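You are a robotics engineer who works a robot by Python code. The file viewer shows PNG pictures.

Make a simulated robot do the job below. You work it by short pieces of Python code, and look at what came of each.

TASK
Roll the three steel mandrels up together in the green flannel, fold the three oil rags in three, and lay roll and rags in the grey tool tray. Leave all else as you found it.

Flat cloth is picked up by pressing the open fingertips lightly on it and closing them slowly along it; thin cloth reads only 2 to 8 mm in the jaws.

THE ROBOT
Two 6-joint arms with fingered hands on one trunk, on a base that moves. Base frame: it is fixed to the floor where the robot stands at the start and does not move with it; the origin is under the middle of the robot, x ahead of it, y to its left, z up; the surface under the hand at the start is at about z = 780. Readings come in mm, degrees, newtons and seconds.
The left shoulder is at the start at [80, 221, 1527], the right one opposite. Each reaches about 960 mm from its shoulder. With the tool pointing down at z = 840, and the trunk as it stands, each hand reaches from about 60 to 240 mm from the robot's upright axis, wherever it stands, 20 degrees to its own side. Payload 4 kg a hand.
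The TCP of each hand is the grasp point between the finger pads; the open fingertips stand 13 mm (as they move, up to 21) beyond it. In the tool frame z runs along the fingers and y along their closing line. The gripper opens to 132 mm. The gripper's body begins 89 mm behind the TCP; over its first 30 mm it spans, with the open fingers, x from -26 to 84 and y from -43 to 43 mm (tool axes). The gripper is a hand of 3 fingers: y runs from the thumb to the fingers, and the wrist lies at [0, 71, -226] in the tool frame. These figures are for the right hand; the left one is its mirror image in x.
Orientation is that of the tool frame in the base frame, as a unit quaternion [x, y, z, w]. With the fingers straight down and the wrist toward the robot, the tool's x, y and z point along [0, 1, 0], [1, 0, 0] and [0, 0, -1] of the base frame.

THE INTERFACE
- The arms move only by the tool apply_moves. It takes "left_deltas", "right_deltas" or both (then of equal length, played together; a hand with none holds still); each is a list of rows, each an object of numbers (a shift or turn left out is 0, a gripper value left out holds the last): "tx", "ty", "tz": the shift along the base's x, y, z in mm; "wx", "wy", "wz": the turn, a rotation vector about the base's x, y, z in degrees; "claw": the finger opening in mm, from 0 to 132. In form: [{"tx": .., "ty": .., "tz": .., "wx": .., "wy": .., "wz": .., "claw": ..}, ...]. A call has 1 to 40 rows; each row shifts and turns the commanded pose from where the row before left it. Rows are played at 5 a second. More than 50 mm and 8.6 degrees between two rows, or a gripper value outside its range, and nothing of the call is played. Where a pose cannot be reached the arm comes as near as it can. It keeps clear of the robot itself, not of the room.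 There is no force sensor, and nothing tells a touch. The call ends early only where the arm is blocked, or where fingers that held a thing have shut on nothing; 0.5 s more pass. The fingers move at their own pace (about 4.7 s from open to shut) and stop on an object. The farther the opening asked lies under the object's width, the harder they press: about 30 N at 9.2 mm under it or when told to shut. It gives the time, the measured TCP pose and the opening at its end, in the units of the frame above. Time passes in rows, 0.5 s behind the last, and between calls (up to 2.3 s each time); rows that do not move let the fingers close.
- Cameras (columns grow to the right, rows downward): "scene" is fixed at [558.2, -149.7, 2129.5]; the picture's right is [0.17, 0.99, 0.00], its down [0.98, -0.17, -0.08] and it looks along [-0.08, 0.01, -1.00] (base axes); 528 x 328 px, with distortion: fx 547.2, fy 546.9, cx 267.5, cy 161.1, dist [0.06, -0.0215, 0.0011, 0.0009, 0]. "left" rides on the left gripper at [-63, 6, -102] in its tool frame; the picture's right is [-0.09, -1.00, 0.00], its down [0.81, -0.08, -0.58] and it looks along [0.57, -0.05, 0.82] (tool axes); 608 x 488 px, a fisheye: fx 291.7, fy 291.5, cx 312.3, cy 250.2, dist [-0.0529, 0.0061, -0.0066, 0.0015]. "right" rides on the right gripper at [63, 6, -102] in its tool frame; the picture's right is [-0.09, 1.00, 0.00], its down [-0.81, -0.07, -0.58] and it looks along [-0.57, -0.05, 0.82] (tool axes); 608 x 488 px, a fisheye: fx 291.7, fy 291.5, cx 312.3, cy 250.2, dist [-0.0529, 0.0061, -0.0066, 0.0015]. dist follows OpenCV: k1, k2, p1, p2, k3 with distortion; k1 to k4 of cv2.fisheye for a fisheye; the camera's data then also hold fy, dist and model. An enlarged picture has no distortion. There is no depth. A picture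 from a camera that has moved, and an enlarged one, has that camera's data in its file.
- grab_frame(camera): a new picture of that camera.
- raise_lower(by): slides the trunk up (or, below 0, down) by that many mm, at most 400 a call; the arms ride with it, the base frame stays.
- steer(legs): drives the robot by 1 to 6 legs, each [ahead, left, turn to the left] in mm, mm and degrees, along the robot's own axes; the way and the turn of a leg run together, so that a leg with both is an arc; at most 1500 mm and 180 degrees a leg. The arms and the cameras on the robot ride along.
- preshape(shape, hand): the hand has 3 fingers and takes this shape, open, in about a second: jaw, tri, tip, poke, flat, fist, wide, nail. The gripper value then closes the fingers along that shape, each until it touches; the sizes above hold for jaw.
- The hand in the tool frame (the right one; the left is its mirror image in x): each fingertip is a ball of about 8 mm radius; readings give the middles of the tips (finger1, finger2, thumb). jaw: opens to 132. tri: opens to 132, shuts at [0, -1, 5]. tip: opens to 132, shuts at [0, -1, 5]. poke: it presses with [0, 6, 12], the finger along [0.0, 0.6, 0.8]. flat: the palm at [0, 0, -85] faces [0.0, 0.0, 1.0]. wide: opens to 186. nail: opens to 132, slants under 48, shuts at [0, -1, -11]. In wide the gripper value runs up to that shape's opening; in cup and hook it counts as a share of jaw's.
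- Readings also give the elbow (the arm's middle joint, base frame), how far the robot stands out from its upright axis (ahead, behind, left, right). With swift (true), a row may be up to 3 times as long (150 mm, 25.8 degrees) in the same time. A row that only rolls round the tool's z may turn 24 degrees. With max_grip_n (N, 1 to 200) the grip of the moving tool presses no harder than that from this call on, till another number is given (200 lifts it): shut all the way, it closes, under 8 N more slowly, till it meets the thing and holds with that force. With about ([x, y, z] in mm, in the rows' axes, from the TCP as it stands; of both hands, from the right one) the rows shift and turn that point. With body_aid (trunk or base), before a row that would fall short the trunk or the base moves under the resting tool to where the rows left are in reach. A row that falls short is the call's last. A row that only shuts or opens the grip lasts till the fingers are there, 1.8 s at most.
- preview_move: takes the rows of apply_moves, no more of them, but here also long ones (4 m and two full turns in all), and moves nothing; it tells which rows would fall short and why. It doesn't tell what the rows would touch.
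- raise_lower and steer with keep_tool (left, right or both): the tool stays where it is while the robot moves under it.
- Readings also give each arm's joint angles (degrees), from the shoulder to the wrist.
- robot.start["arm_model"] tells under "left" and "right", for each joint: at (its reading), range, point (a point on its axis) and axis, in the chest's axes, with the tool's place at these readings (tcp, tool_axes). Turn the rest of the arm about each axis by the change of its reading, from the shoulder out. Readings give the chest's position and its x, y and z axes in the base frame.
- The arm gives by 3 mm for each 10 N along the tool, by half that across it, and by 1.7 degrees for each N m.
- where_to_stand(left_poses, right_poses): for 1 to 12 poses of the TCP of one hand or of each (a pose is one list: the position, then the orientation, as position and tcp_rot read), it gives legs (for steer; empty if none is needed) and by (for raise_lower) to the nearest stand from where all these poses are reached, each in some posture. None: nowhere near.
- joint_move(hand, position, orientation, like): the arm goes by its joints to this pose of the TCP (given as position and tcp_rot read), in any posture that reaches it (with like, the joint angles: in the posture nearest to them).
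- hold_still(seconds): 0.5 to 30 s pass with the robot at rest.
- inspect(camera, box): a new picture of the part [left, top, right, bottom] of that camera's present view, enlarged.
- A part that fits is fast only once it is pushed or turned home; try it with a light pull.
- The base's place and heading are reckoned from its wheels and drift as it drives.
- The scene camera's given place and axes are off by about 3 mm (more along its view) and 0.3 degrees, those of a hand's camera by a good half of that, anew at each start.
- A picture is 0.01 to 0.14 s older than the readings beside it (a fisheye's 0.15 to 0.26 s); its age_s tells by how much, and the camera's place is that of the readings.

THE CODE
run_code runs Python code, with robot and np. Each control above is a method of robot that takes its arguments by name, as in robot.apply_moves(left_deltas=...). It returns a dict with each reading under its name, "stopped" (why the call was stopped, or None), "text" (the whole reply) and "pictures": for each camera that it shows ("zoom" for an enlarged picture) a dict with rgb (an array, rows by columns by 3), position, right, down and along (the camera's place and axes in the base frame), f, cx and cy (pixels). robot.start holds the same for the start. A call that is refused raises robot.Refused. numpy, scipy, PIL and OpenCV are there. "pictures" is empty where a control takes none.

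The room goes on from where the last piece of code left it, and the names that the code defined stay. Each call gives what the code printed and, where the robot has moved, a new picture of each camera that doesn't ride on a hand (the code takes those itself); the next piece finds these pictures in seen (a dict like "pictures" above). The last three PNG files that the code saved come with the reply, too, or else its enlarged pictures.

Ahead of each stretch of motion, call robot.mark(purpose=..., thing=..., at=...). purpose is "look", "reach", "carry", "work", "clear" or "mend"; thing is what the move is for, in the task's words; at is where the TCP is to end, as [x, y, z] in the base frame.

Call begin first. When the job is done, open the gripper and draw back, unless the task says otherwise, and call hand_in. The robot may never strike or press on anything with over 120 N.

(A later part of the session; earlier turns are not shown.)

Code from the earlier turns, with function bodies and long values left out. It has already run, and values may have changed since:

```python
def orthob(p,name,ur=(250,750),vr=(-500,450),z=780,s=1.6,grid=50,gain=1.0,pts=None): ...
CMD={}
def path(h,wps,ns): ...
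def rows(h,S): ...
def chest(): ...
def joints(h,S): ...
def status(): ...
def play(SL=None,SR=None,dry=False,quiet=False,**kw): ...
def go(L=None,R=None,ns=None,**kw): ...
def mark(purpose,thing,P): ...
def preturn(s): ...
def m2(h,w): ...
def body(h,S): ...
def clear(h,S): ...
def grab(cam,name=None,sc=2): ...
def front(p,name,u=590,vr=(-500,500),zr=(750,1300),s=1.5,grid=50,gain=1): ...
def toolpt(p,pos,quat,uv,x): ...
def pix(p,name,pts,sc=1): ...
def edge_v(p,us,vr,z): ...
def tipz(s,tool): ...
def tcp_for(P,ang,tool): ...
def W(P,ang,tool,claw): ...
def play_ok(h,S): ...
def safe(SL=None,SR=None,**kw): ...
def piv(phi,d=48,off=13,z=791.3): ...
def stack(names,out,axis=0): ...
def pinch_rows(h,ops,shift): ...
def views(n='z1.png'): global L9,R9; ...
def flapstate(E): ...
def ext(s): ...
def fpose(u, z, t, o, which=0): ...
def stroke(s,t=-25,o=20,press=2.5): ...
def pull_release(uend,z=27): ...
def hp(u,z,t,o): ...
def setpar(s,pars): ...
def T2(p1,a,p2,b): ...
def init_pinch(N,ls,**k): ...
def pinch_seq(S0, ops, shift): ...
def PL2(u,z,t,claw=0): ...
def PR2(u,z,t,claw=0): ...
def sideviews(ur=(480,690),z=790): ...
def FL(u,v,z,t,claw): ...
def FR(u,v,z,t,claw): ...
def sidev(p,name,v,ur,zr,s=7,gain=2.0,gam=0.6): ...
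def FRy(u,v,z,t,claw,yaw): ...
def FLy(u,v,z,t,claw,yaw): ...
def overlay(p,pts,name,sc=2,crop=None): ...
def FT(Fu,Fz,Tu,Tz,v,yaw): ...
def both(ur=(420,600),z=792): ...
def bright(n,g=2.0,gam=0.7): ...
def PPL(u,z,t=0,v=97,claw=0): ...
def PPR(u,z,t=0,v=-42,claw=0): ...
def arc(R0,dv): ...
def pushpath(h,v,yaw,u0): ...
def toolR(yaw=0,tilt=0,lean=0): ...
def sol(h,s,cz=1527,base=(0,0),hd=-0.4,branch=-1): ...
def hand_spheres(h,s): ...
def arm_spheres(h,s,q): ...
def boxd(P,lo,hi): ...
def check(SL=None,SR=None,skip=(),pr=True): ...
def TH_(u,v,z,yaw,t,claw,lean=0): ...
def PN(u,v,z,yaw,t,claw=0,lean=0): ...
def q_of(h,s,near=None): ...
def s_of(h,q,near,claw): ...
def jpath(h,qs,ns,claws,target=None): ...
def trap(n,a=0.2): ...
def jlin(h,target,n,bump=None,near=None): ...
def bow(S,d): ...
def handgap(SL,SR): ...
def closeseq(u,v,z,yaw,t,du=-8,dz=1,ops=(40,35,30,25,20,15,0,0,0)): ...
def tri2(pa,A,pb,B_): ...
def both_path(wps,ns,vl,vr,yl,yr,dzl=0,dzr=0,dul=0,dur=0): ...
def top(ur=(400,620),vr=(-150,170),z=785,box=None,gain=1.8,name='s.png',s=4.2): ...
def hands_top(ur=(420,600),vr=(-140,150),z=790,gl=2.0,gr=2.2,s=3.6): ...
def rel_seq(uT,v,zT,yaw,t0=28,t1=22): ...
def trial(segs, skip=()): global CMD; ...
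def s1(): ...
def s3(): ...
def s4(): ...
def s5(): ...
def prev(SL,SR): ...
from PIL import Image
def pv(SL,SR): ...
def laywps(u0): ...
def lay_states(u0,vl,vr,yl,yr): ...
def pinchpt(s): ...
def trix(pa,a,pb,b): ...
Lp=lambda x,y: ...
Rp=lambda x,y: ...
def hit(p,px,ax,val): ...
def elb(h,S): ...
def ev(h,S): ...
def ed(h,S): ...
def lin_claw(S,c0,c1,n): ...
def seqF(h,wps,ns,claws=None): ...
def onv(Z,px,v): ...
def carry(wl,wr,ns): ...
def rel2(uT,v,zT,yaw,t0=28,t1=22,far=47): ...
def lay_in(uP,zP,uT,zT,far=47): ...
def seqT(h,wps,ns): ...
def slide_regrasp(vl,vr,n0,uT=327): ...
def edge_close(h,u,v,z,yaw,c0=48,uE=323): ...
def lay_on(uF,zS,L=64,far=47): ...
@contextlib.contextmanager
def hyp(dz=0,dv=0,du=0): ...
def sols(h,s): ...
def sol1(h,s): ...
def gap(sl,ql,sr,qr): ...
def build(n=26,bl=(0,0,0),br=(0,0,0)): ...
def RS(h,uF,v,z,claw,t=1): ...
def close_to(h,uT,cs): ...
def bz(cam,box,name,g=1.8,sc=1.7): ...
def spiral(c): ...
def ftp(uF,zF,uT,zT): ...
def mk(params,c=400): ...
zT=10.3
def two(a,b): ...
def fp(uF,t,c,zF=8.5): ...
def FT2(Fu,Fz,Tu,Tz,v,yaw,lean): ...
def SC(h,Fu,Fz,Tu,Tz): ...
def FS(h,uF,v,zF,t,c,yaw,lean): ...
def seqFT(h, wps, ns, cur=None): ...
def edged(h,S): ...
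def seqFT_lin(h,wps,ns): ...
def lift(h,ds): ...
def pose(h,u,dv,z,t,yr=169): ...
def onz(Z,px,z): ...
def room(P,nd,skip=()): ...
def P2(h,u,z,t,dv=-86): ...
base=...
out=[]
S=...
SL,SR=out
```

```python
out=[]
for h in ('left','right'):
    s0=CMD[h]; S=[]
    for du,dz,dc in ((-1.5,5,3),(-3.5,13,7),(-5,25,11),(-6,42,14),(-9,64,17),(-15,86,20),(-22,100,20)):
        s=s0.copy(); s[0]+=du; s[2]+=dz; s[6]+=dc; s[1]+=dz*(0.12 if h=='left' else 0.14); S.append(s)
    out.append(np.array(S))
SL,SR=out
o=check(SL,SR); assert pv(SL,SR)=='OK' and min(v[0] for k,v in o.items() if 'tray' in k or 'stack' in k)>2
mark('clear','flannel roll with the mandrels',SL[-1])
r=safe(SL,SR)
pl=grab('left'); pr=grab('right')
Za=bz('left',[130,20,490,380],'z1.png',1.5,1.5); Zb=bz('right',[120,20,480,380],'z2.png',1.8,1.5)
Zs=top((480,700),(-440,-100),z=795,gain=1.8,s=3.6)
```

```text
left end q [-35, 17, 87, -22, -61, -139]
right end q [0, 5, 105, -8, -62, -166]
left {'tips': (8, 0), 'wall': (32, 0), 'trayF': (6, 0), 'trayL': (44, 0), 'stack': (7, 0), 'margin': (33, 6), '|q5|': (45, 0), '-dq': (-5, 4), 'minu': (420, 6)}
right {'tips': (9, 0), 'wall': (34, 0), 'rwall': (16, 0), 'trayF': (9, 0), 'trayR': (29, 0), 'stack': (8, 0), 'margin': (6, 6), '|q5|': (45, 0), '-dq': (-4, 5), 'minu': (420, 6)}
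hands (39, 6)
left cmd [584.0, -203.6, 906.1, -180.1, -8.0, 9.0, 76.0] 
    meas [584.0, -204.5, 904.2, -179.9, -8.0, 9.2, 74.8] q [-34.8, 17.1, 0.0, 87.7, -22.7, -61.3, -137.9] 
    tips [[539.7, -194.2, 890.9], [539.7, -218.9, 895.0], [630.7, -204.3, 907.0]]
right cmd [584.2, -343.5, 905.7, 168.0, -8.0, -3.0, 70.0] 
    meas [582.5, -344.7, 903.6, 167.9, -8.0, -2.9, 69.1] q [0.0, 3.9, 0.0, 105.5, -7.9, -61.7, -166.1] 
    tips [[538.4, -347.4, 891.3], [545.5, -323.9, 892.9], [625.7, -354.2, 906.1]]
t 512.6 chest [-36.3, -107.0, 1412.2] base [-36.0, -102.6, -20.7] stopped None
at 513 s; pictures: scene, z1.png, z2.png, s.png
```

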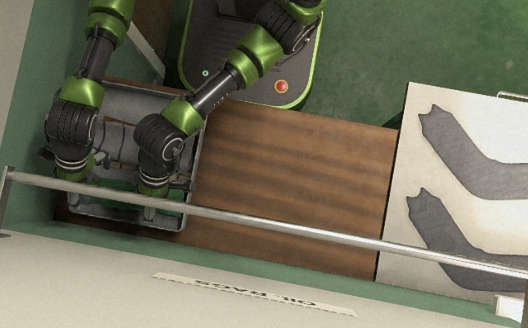

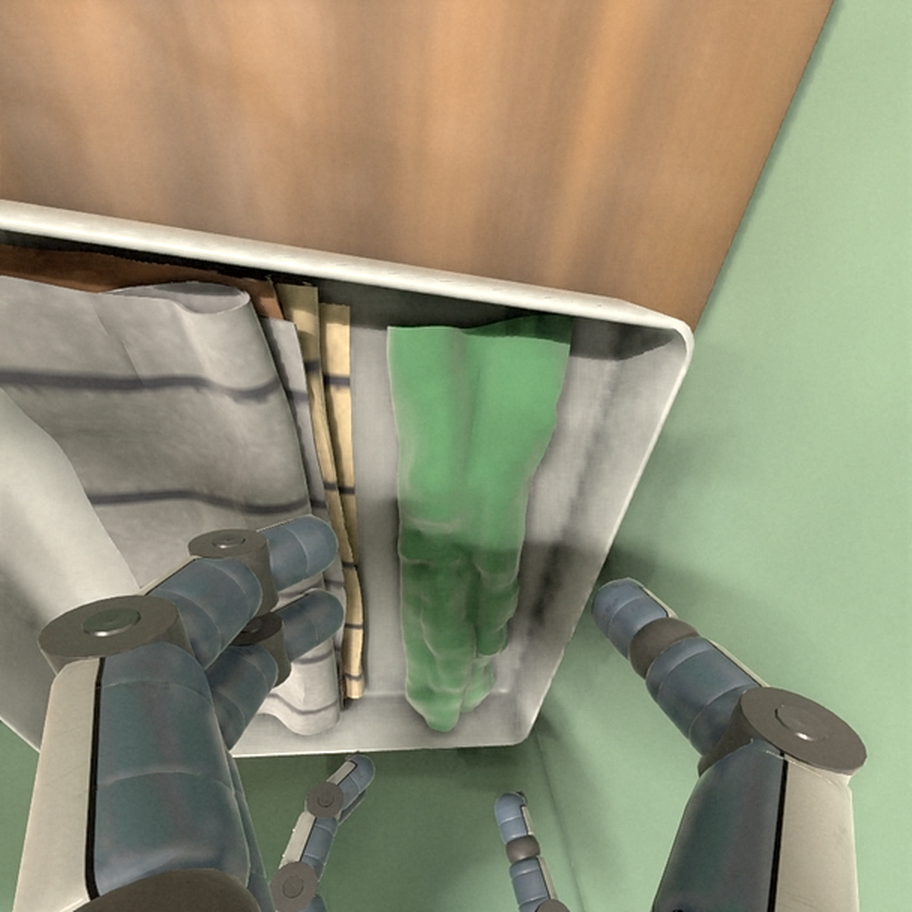

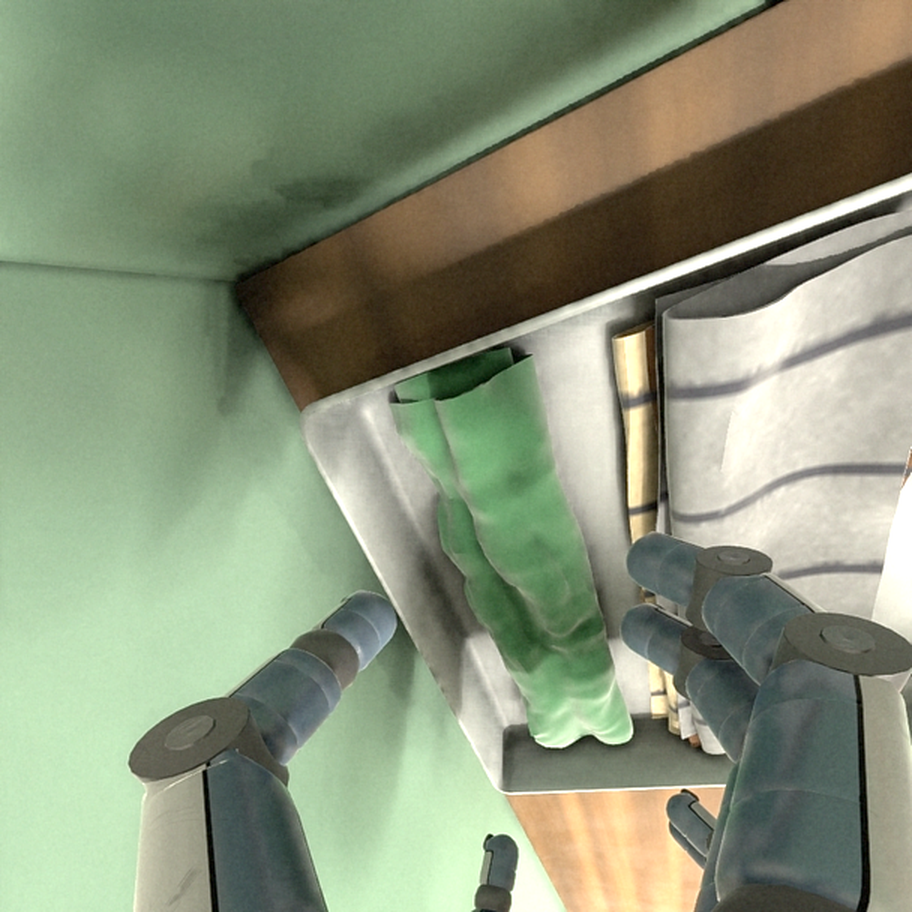

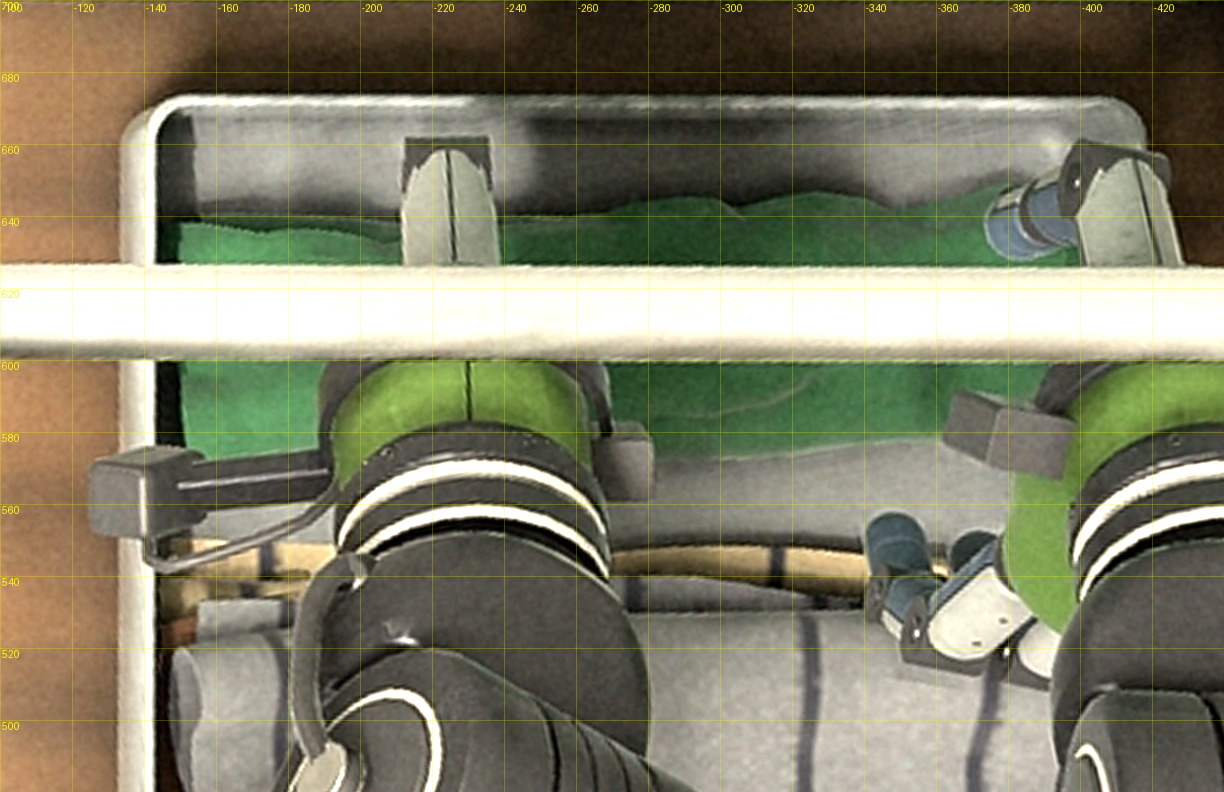

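```python
eL=CMD['left'].copy(); eL[:3]=[440,-40,990]; eL[4]=-12; eL[5]=4; eL[6]=100
eR=CMD['right'].copy(); eR[:3]=[440,-262,990]; eR[4]=-12; eR[5]=0; eR[6]=100
SL=path('left',[eL],[9]); SR=path('right',[eR],[9])
for S,h in ((SL,'left'),(SR,'right')): S[:,6]=np.minimum(100,CMD[h][6]+4*np.arange(1,10))
o=check(SL,SR); print(pv(SL,SR),play_ok('left',SL),play_ok('right',SR)); print(np.round(elb('right',SR)[-1]))
```

```text
left end q [-29, -10, 134, -20, -76, -153]
right end q [-21, -12, 136, -26, -78, -152]
left {'wall': (57, 0), 'margin': (13, 8), '-dq': (-8, 3), 'minu': (262, 8)}
right {'wall': (59, 0), 'rwall': (32, 0), 'margin': (6, 0), '-dq': (-5, 4), 'minu': (264, 8)}
hands (41, 0)
OK True True
[  42. -348. 1037.]
at 513 s; pictures: scene
```

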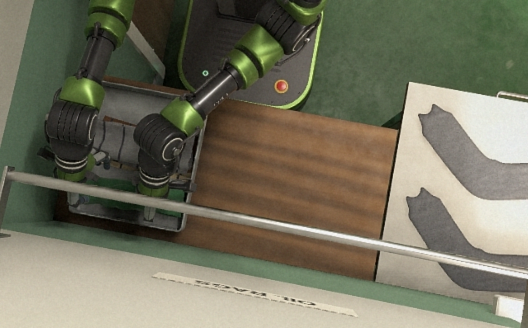

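```python
mark('clear','grey tool tray',SL[-1])
r=safe(SL,SR)
pl=grab('left'); pr=grab('right')
orthob(pl,'ol.png',ur=(400,690),vr=(-430,-110),z=800,s=2.6,grid=20,gain=1.6)
orthob(pr,'or.png',ur=(400,690),vr=(-430,-110),z=800,s=2.6,grid=20,gain=1.8)
stack(['ol.png','or.png'],'o.png',1)
ps=grab('scene'); a=np.array(Image.open('pics/000_scene.png').convert('RGB'))
Image.fromarray(np.hstack([a,ps['rgb']])).resize((1690,525),Image.LANCZOS).save('cmp.png')
Image.fromarray(np.clip(np.hstack([pl['rgb'],pr['rgb']])*1.3,0,255).astype('uint8')).save('h.png')
```

```text
left cmd [440.0, -40.0, 990.0, -180.1, -12.0, 4.0, 100.0] 
    meas [440.6, -40.4, 987.9, -180.0, -12.0, 4.3, 100.2] q [-28.7, -10.2, 0.0, 133.7, -20.5, -75.1, -152.8] 
    tips [[384.3, -30.3, 969.4], [385.5, -53.8, 972.0], [499.2, -40.0, 996.6]]
right cmd [440.0, -262.0, 990.0, 168.0, -12.0, 0.0, 100.0] 
    meas [438.6, -263.0, 987.5, 168.0, -12.0, -0.4, 100.7] q [-21.0, -12.8, 0.0, 136.0, -25.9, -77.4, -152.1] 
    tips [[381.1, -263.3, 970.1], [386.8, -239.2, 970.9], [496.5, -275.7, 995.8]]
t 515.5 chest [-37.7, -105.5, 1412.2] base [-36.0, -102.6, -20.7] stopped None
at 516 s; pictures: scene, o.png, cmp.png, h.png
```

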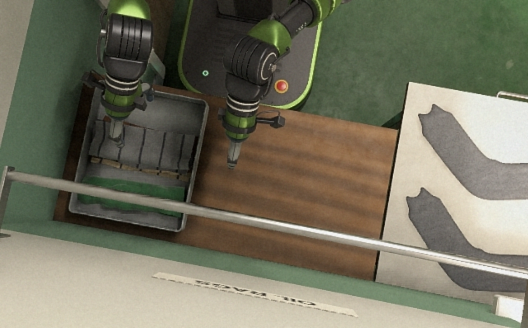

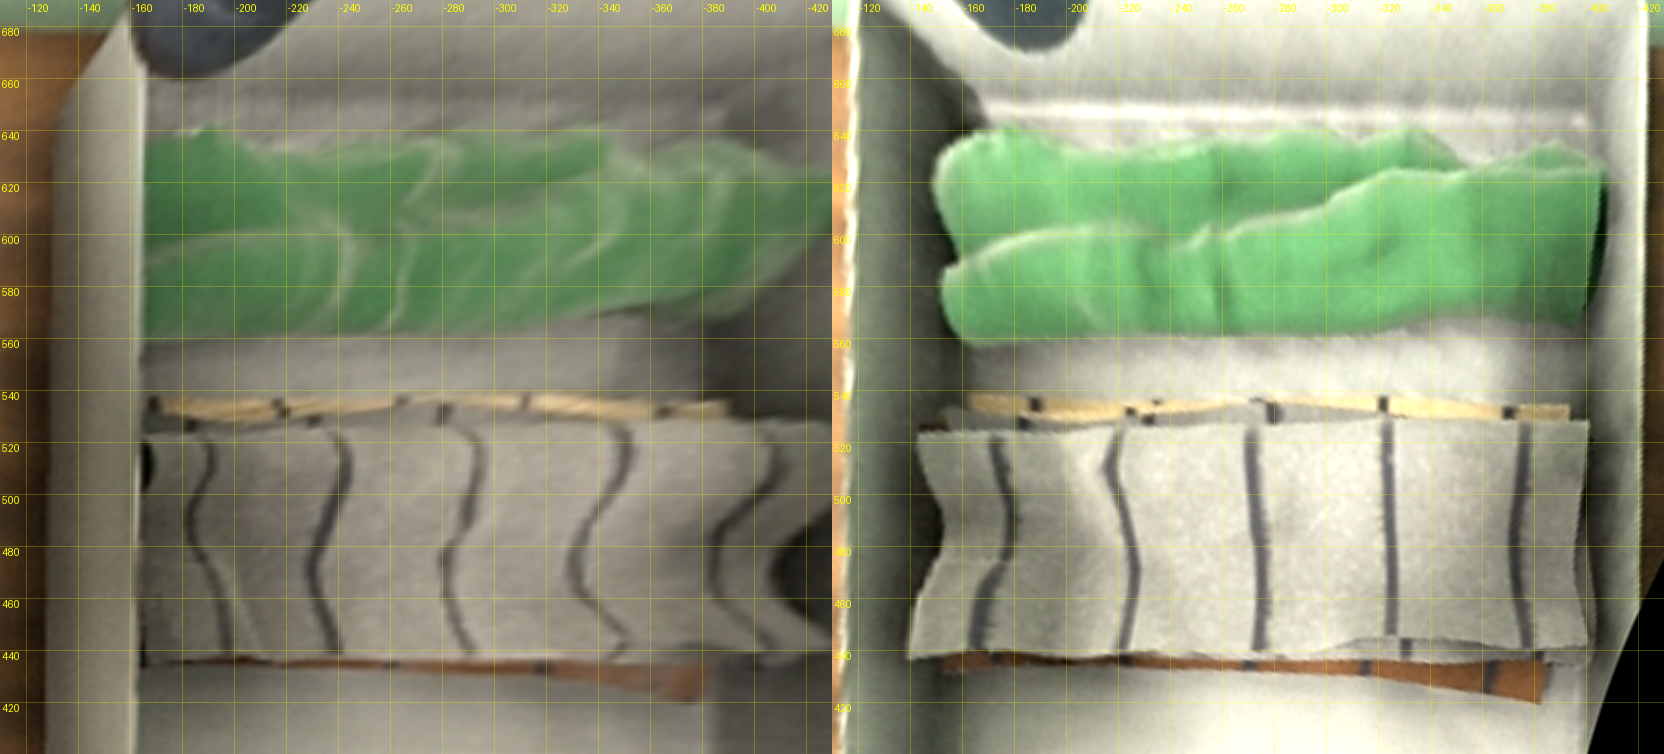

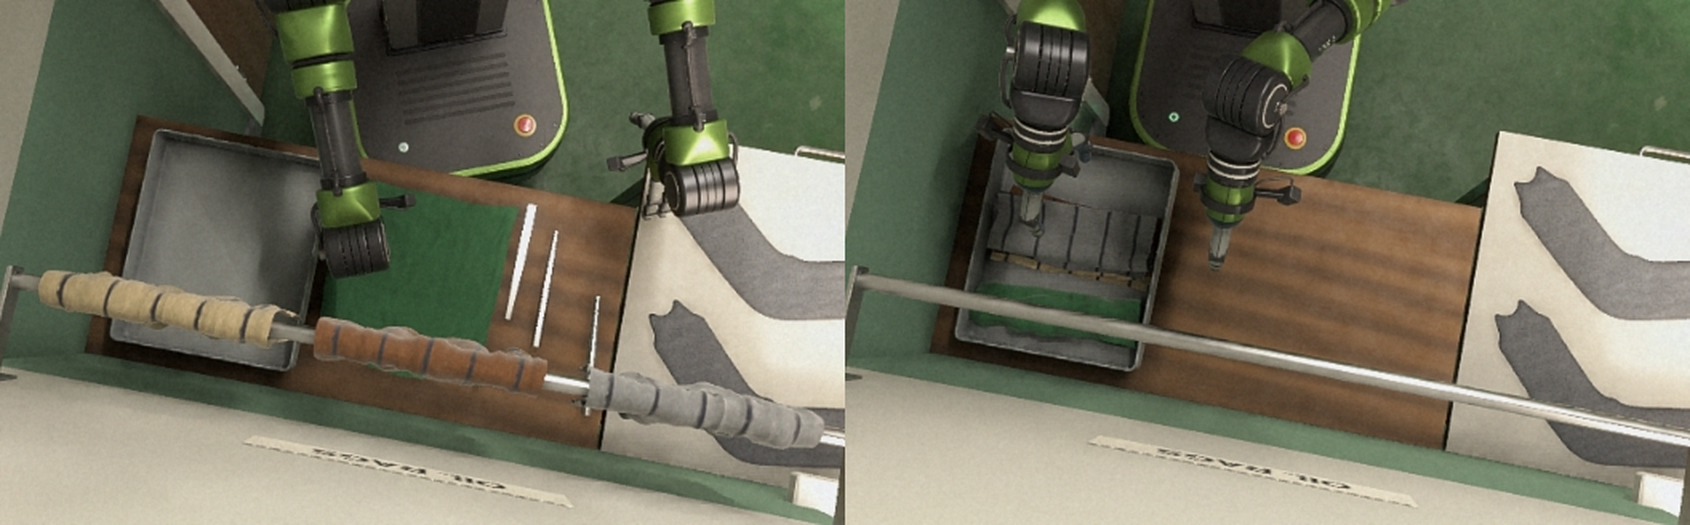

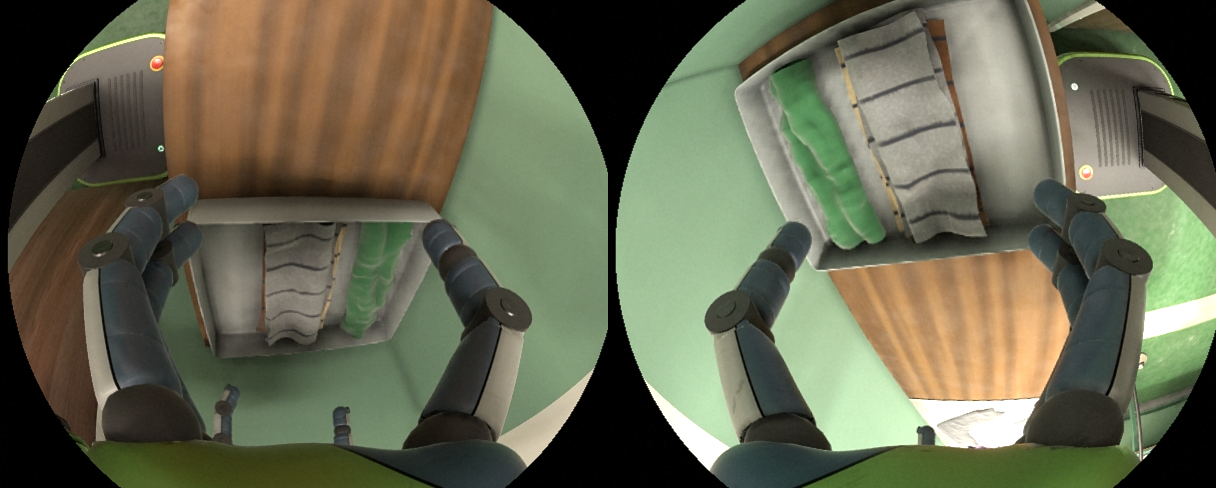

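Request:
hand_in()

```text
Handed in.
```

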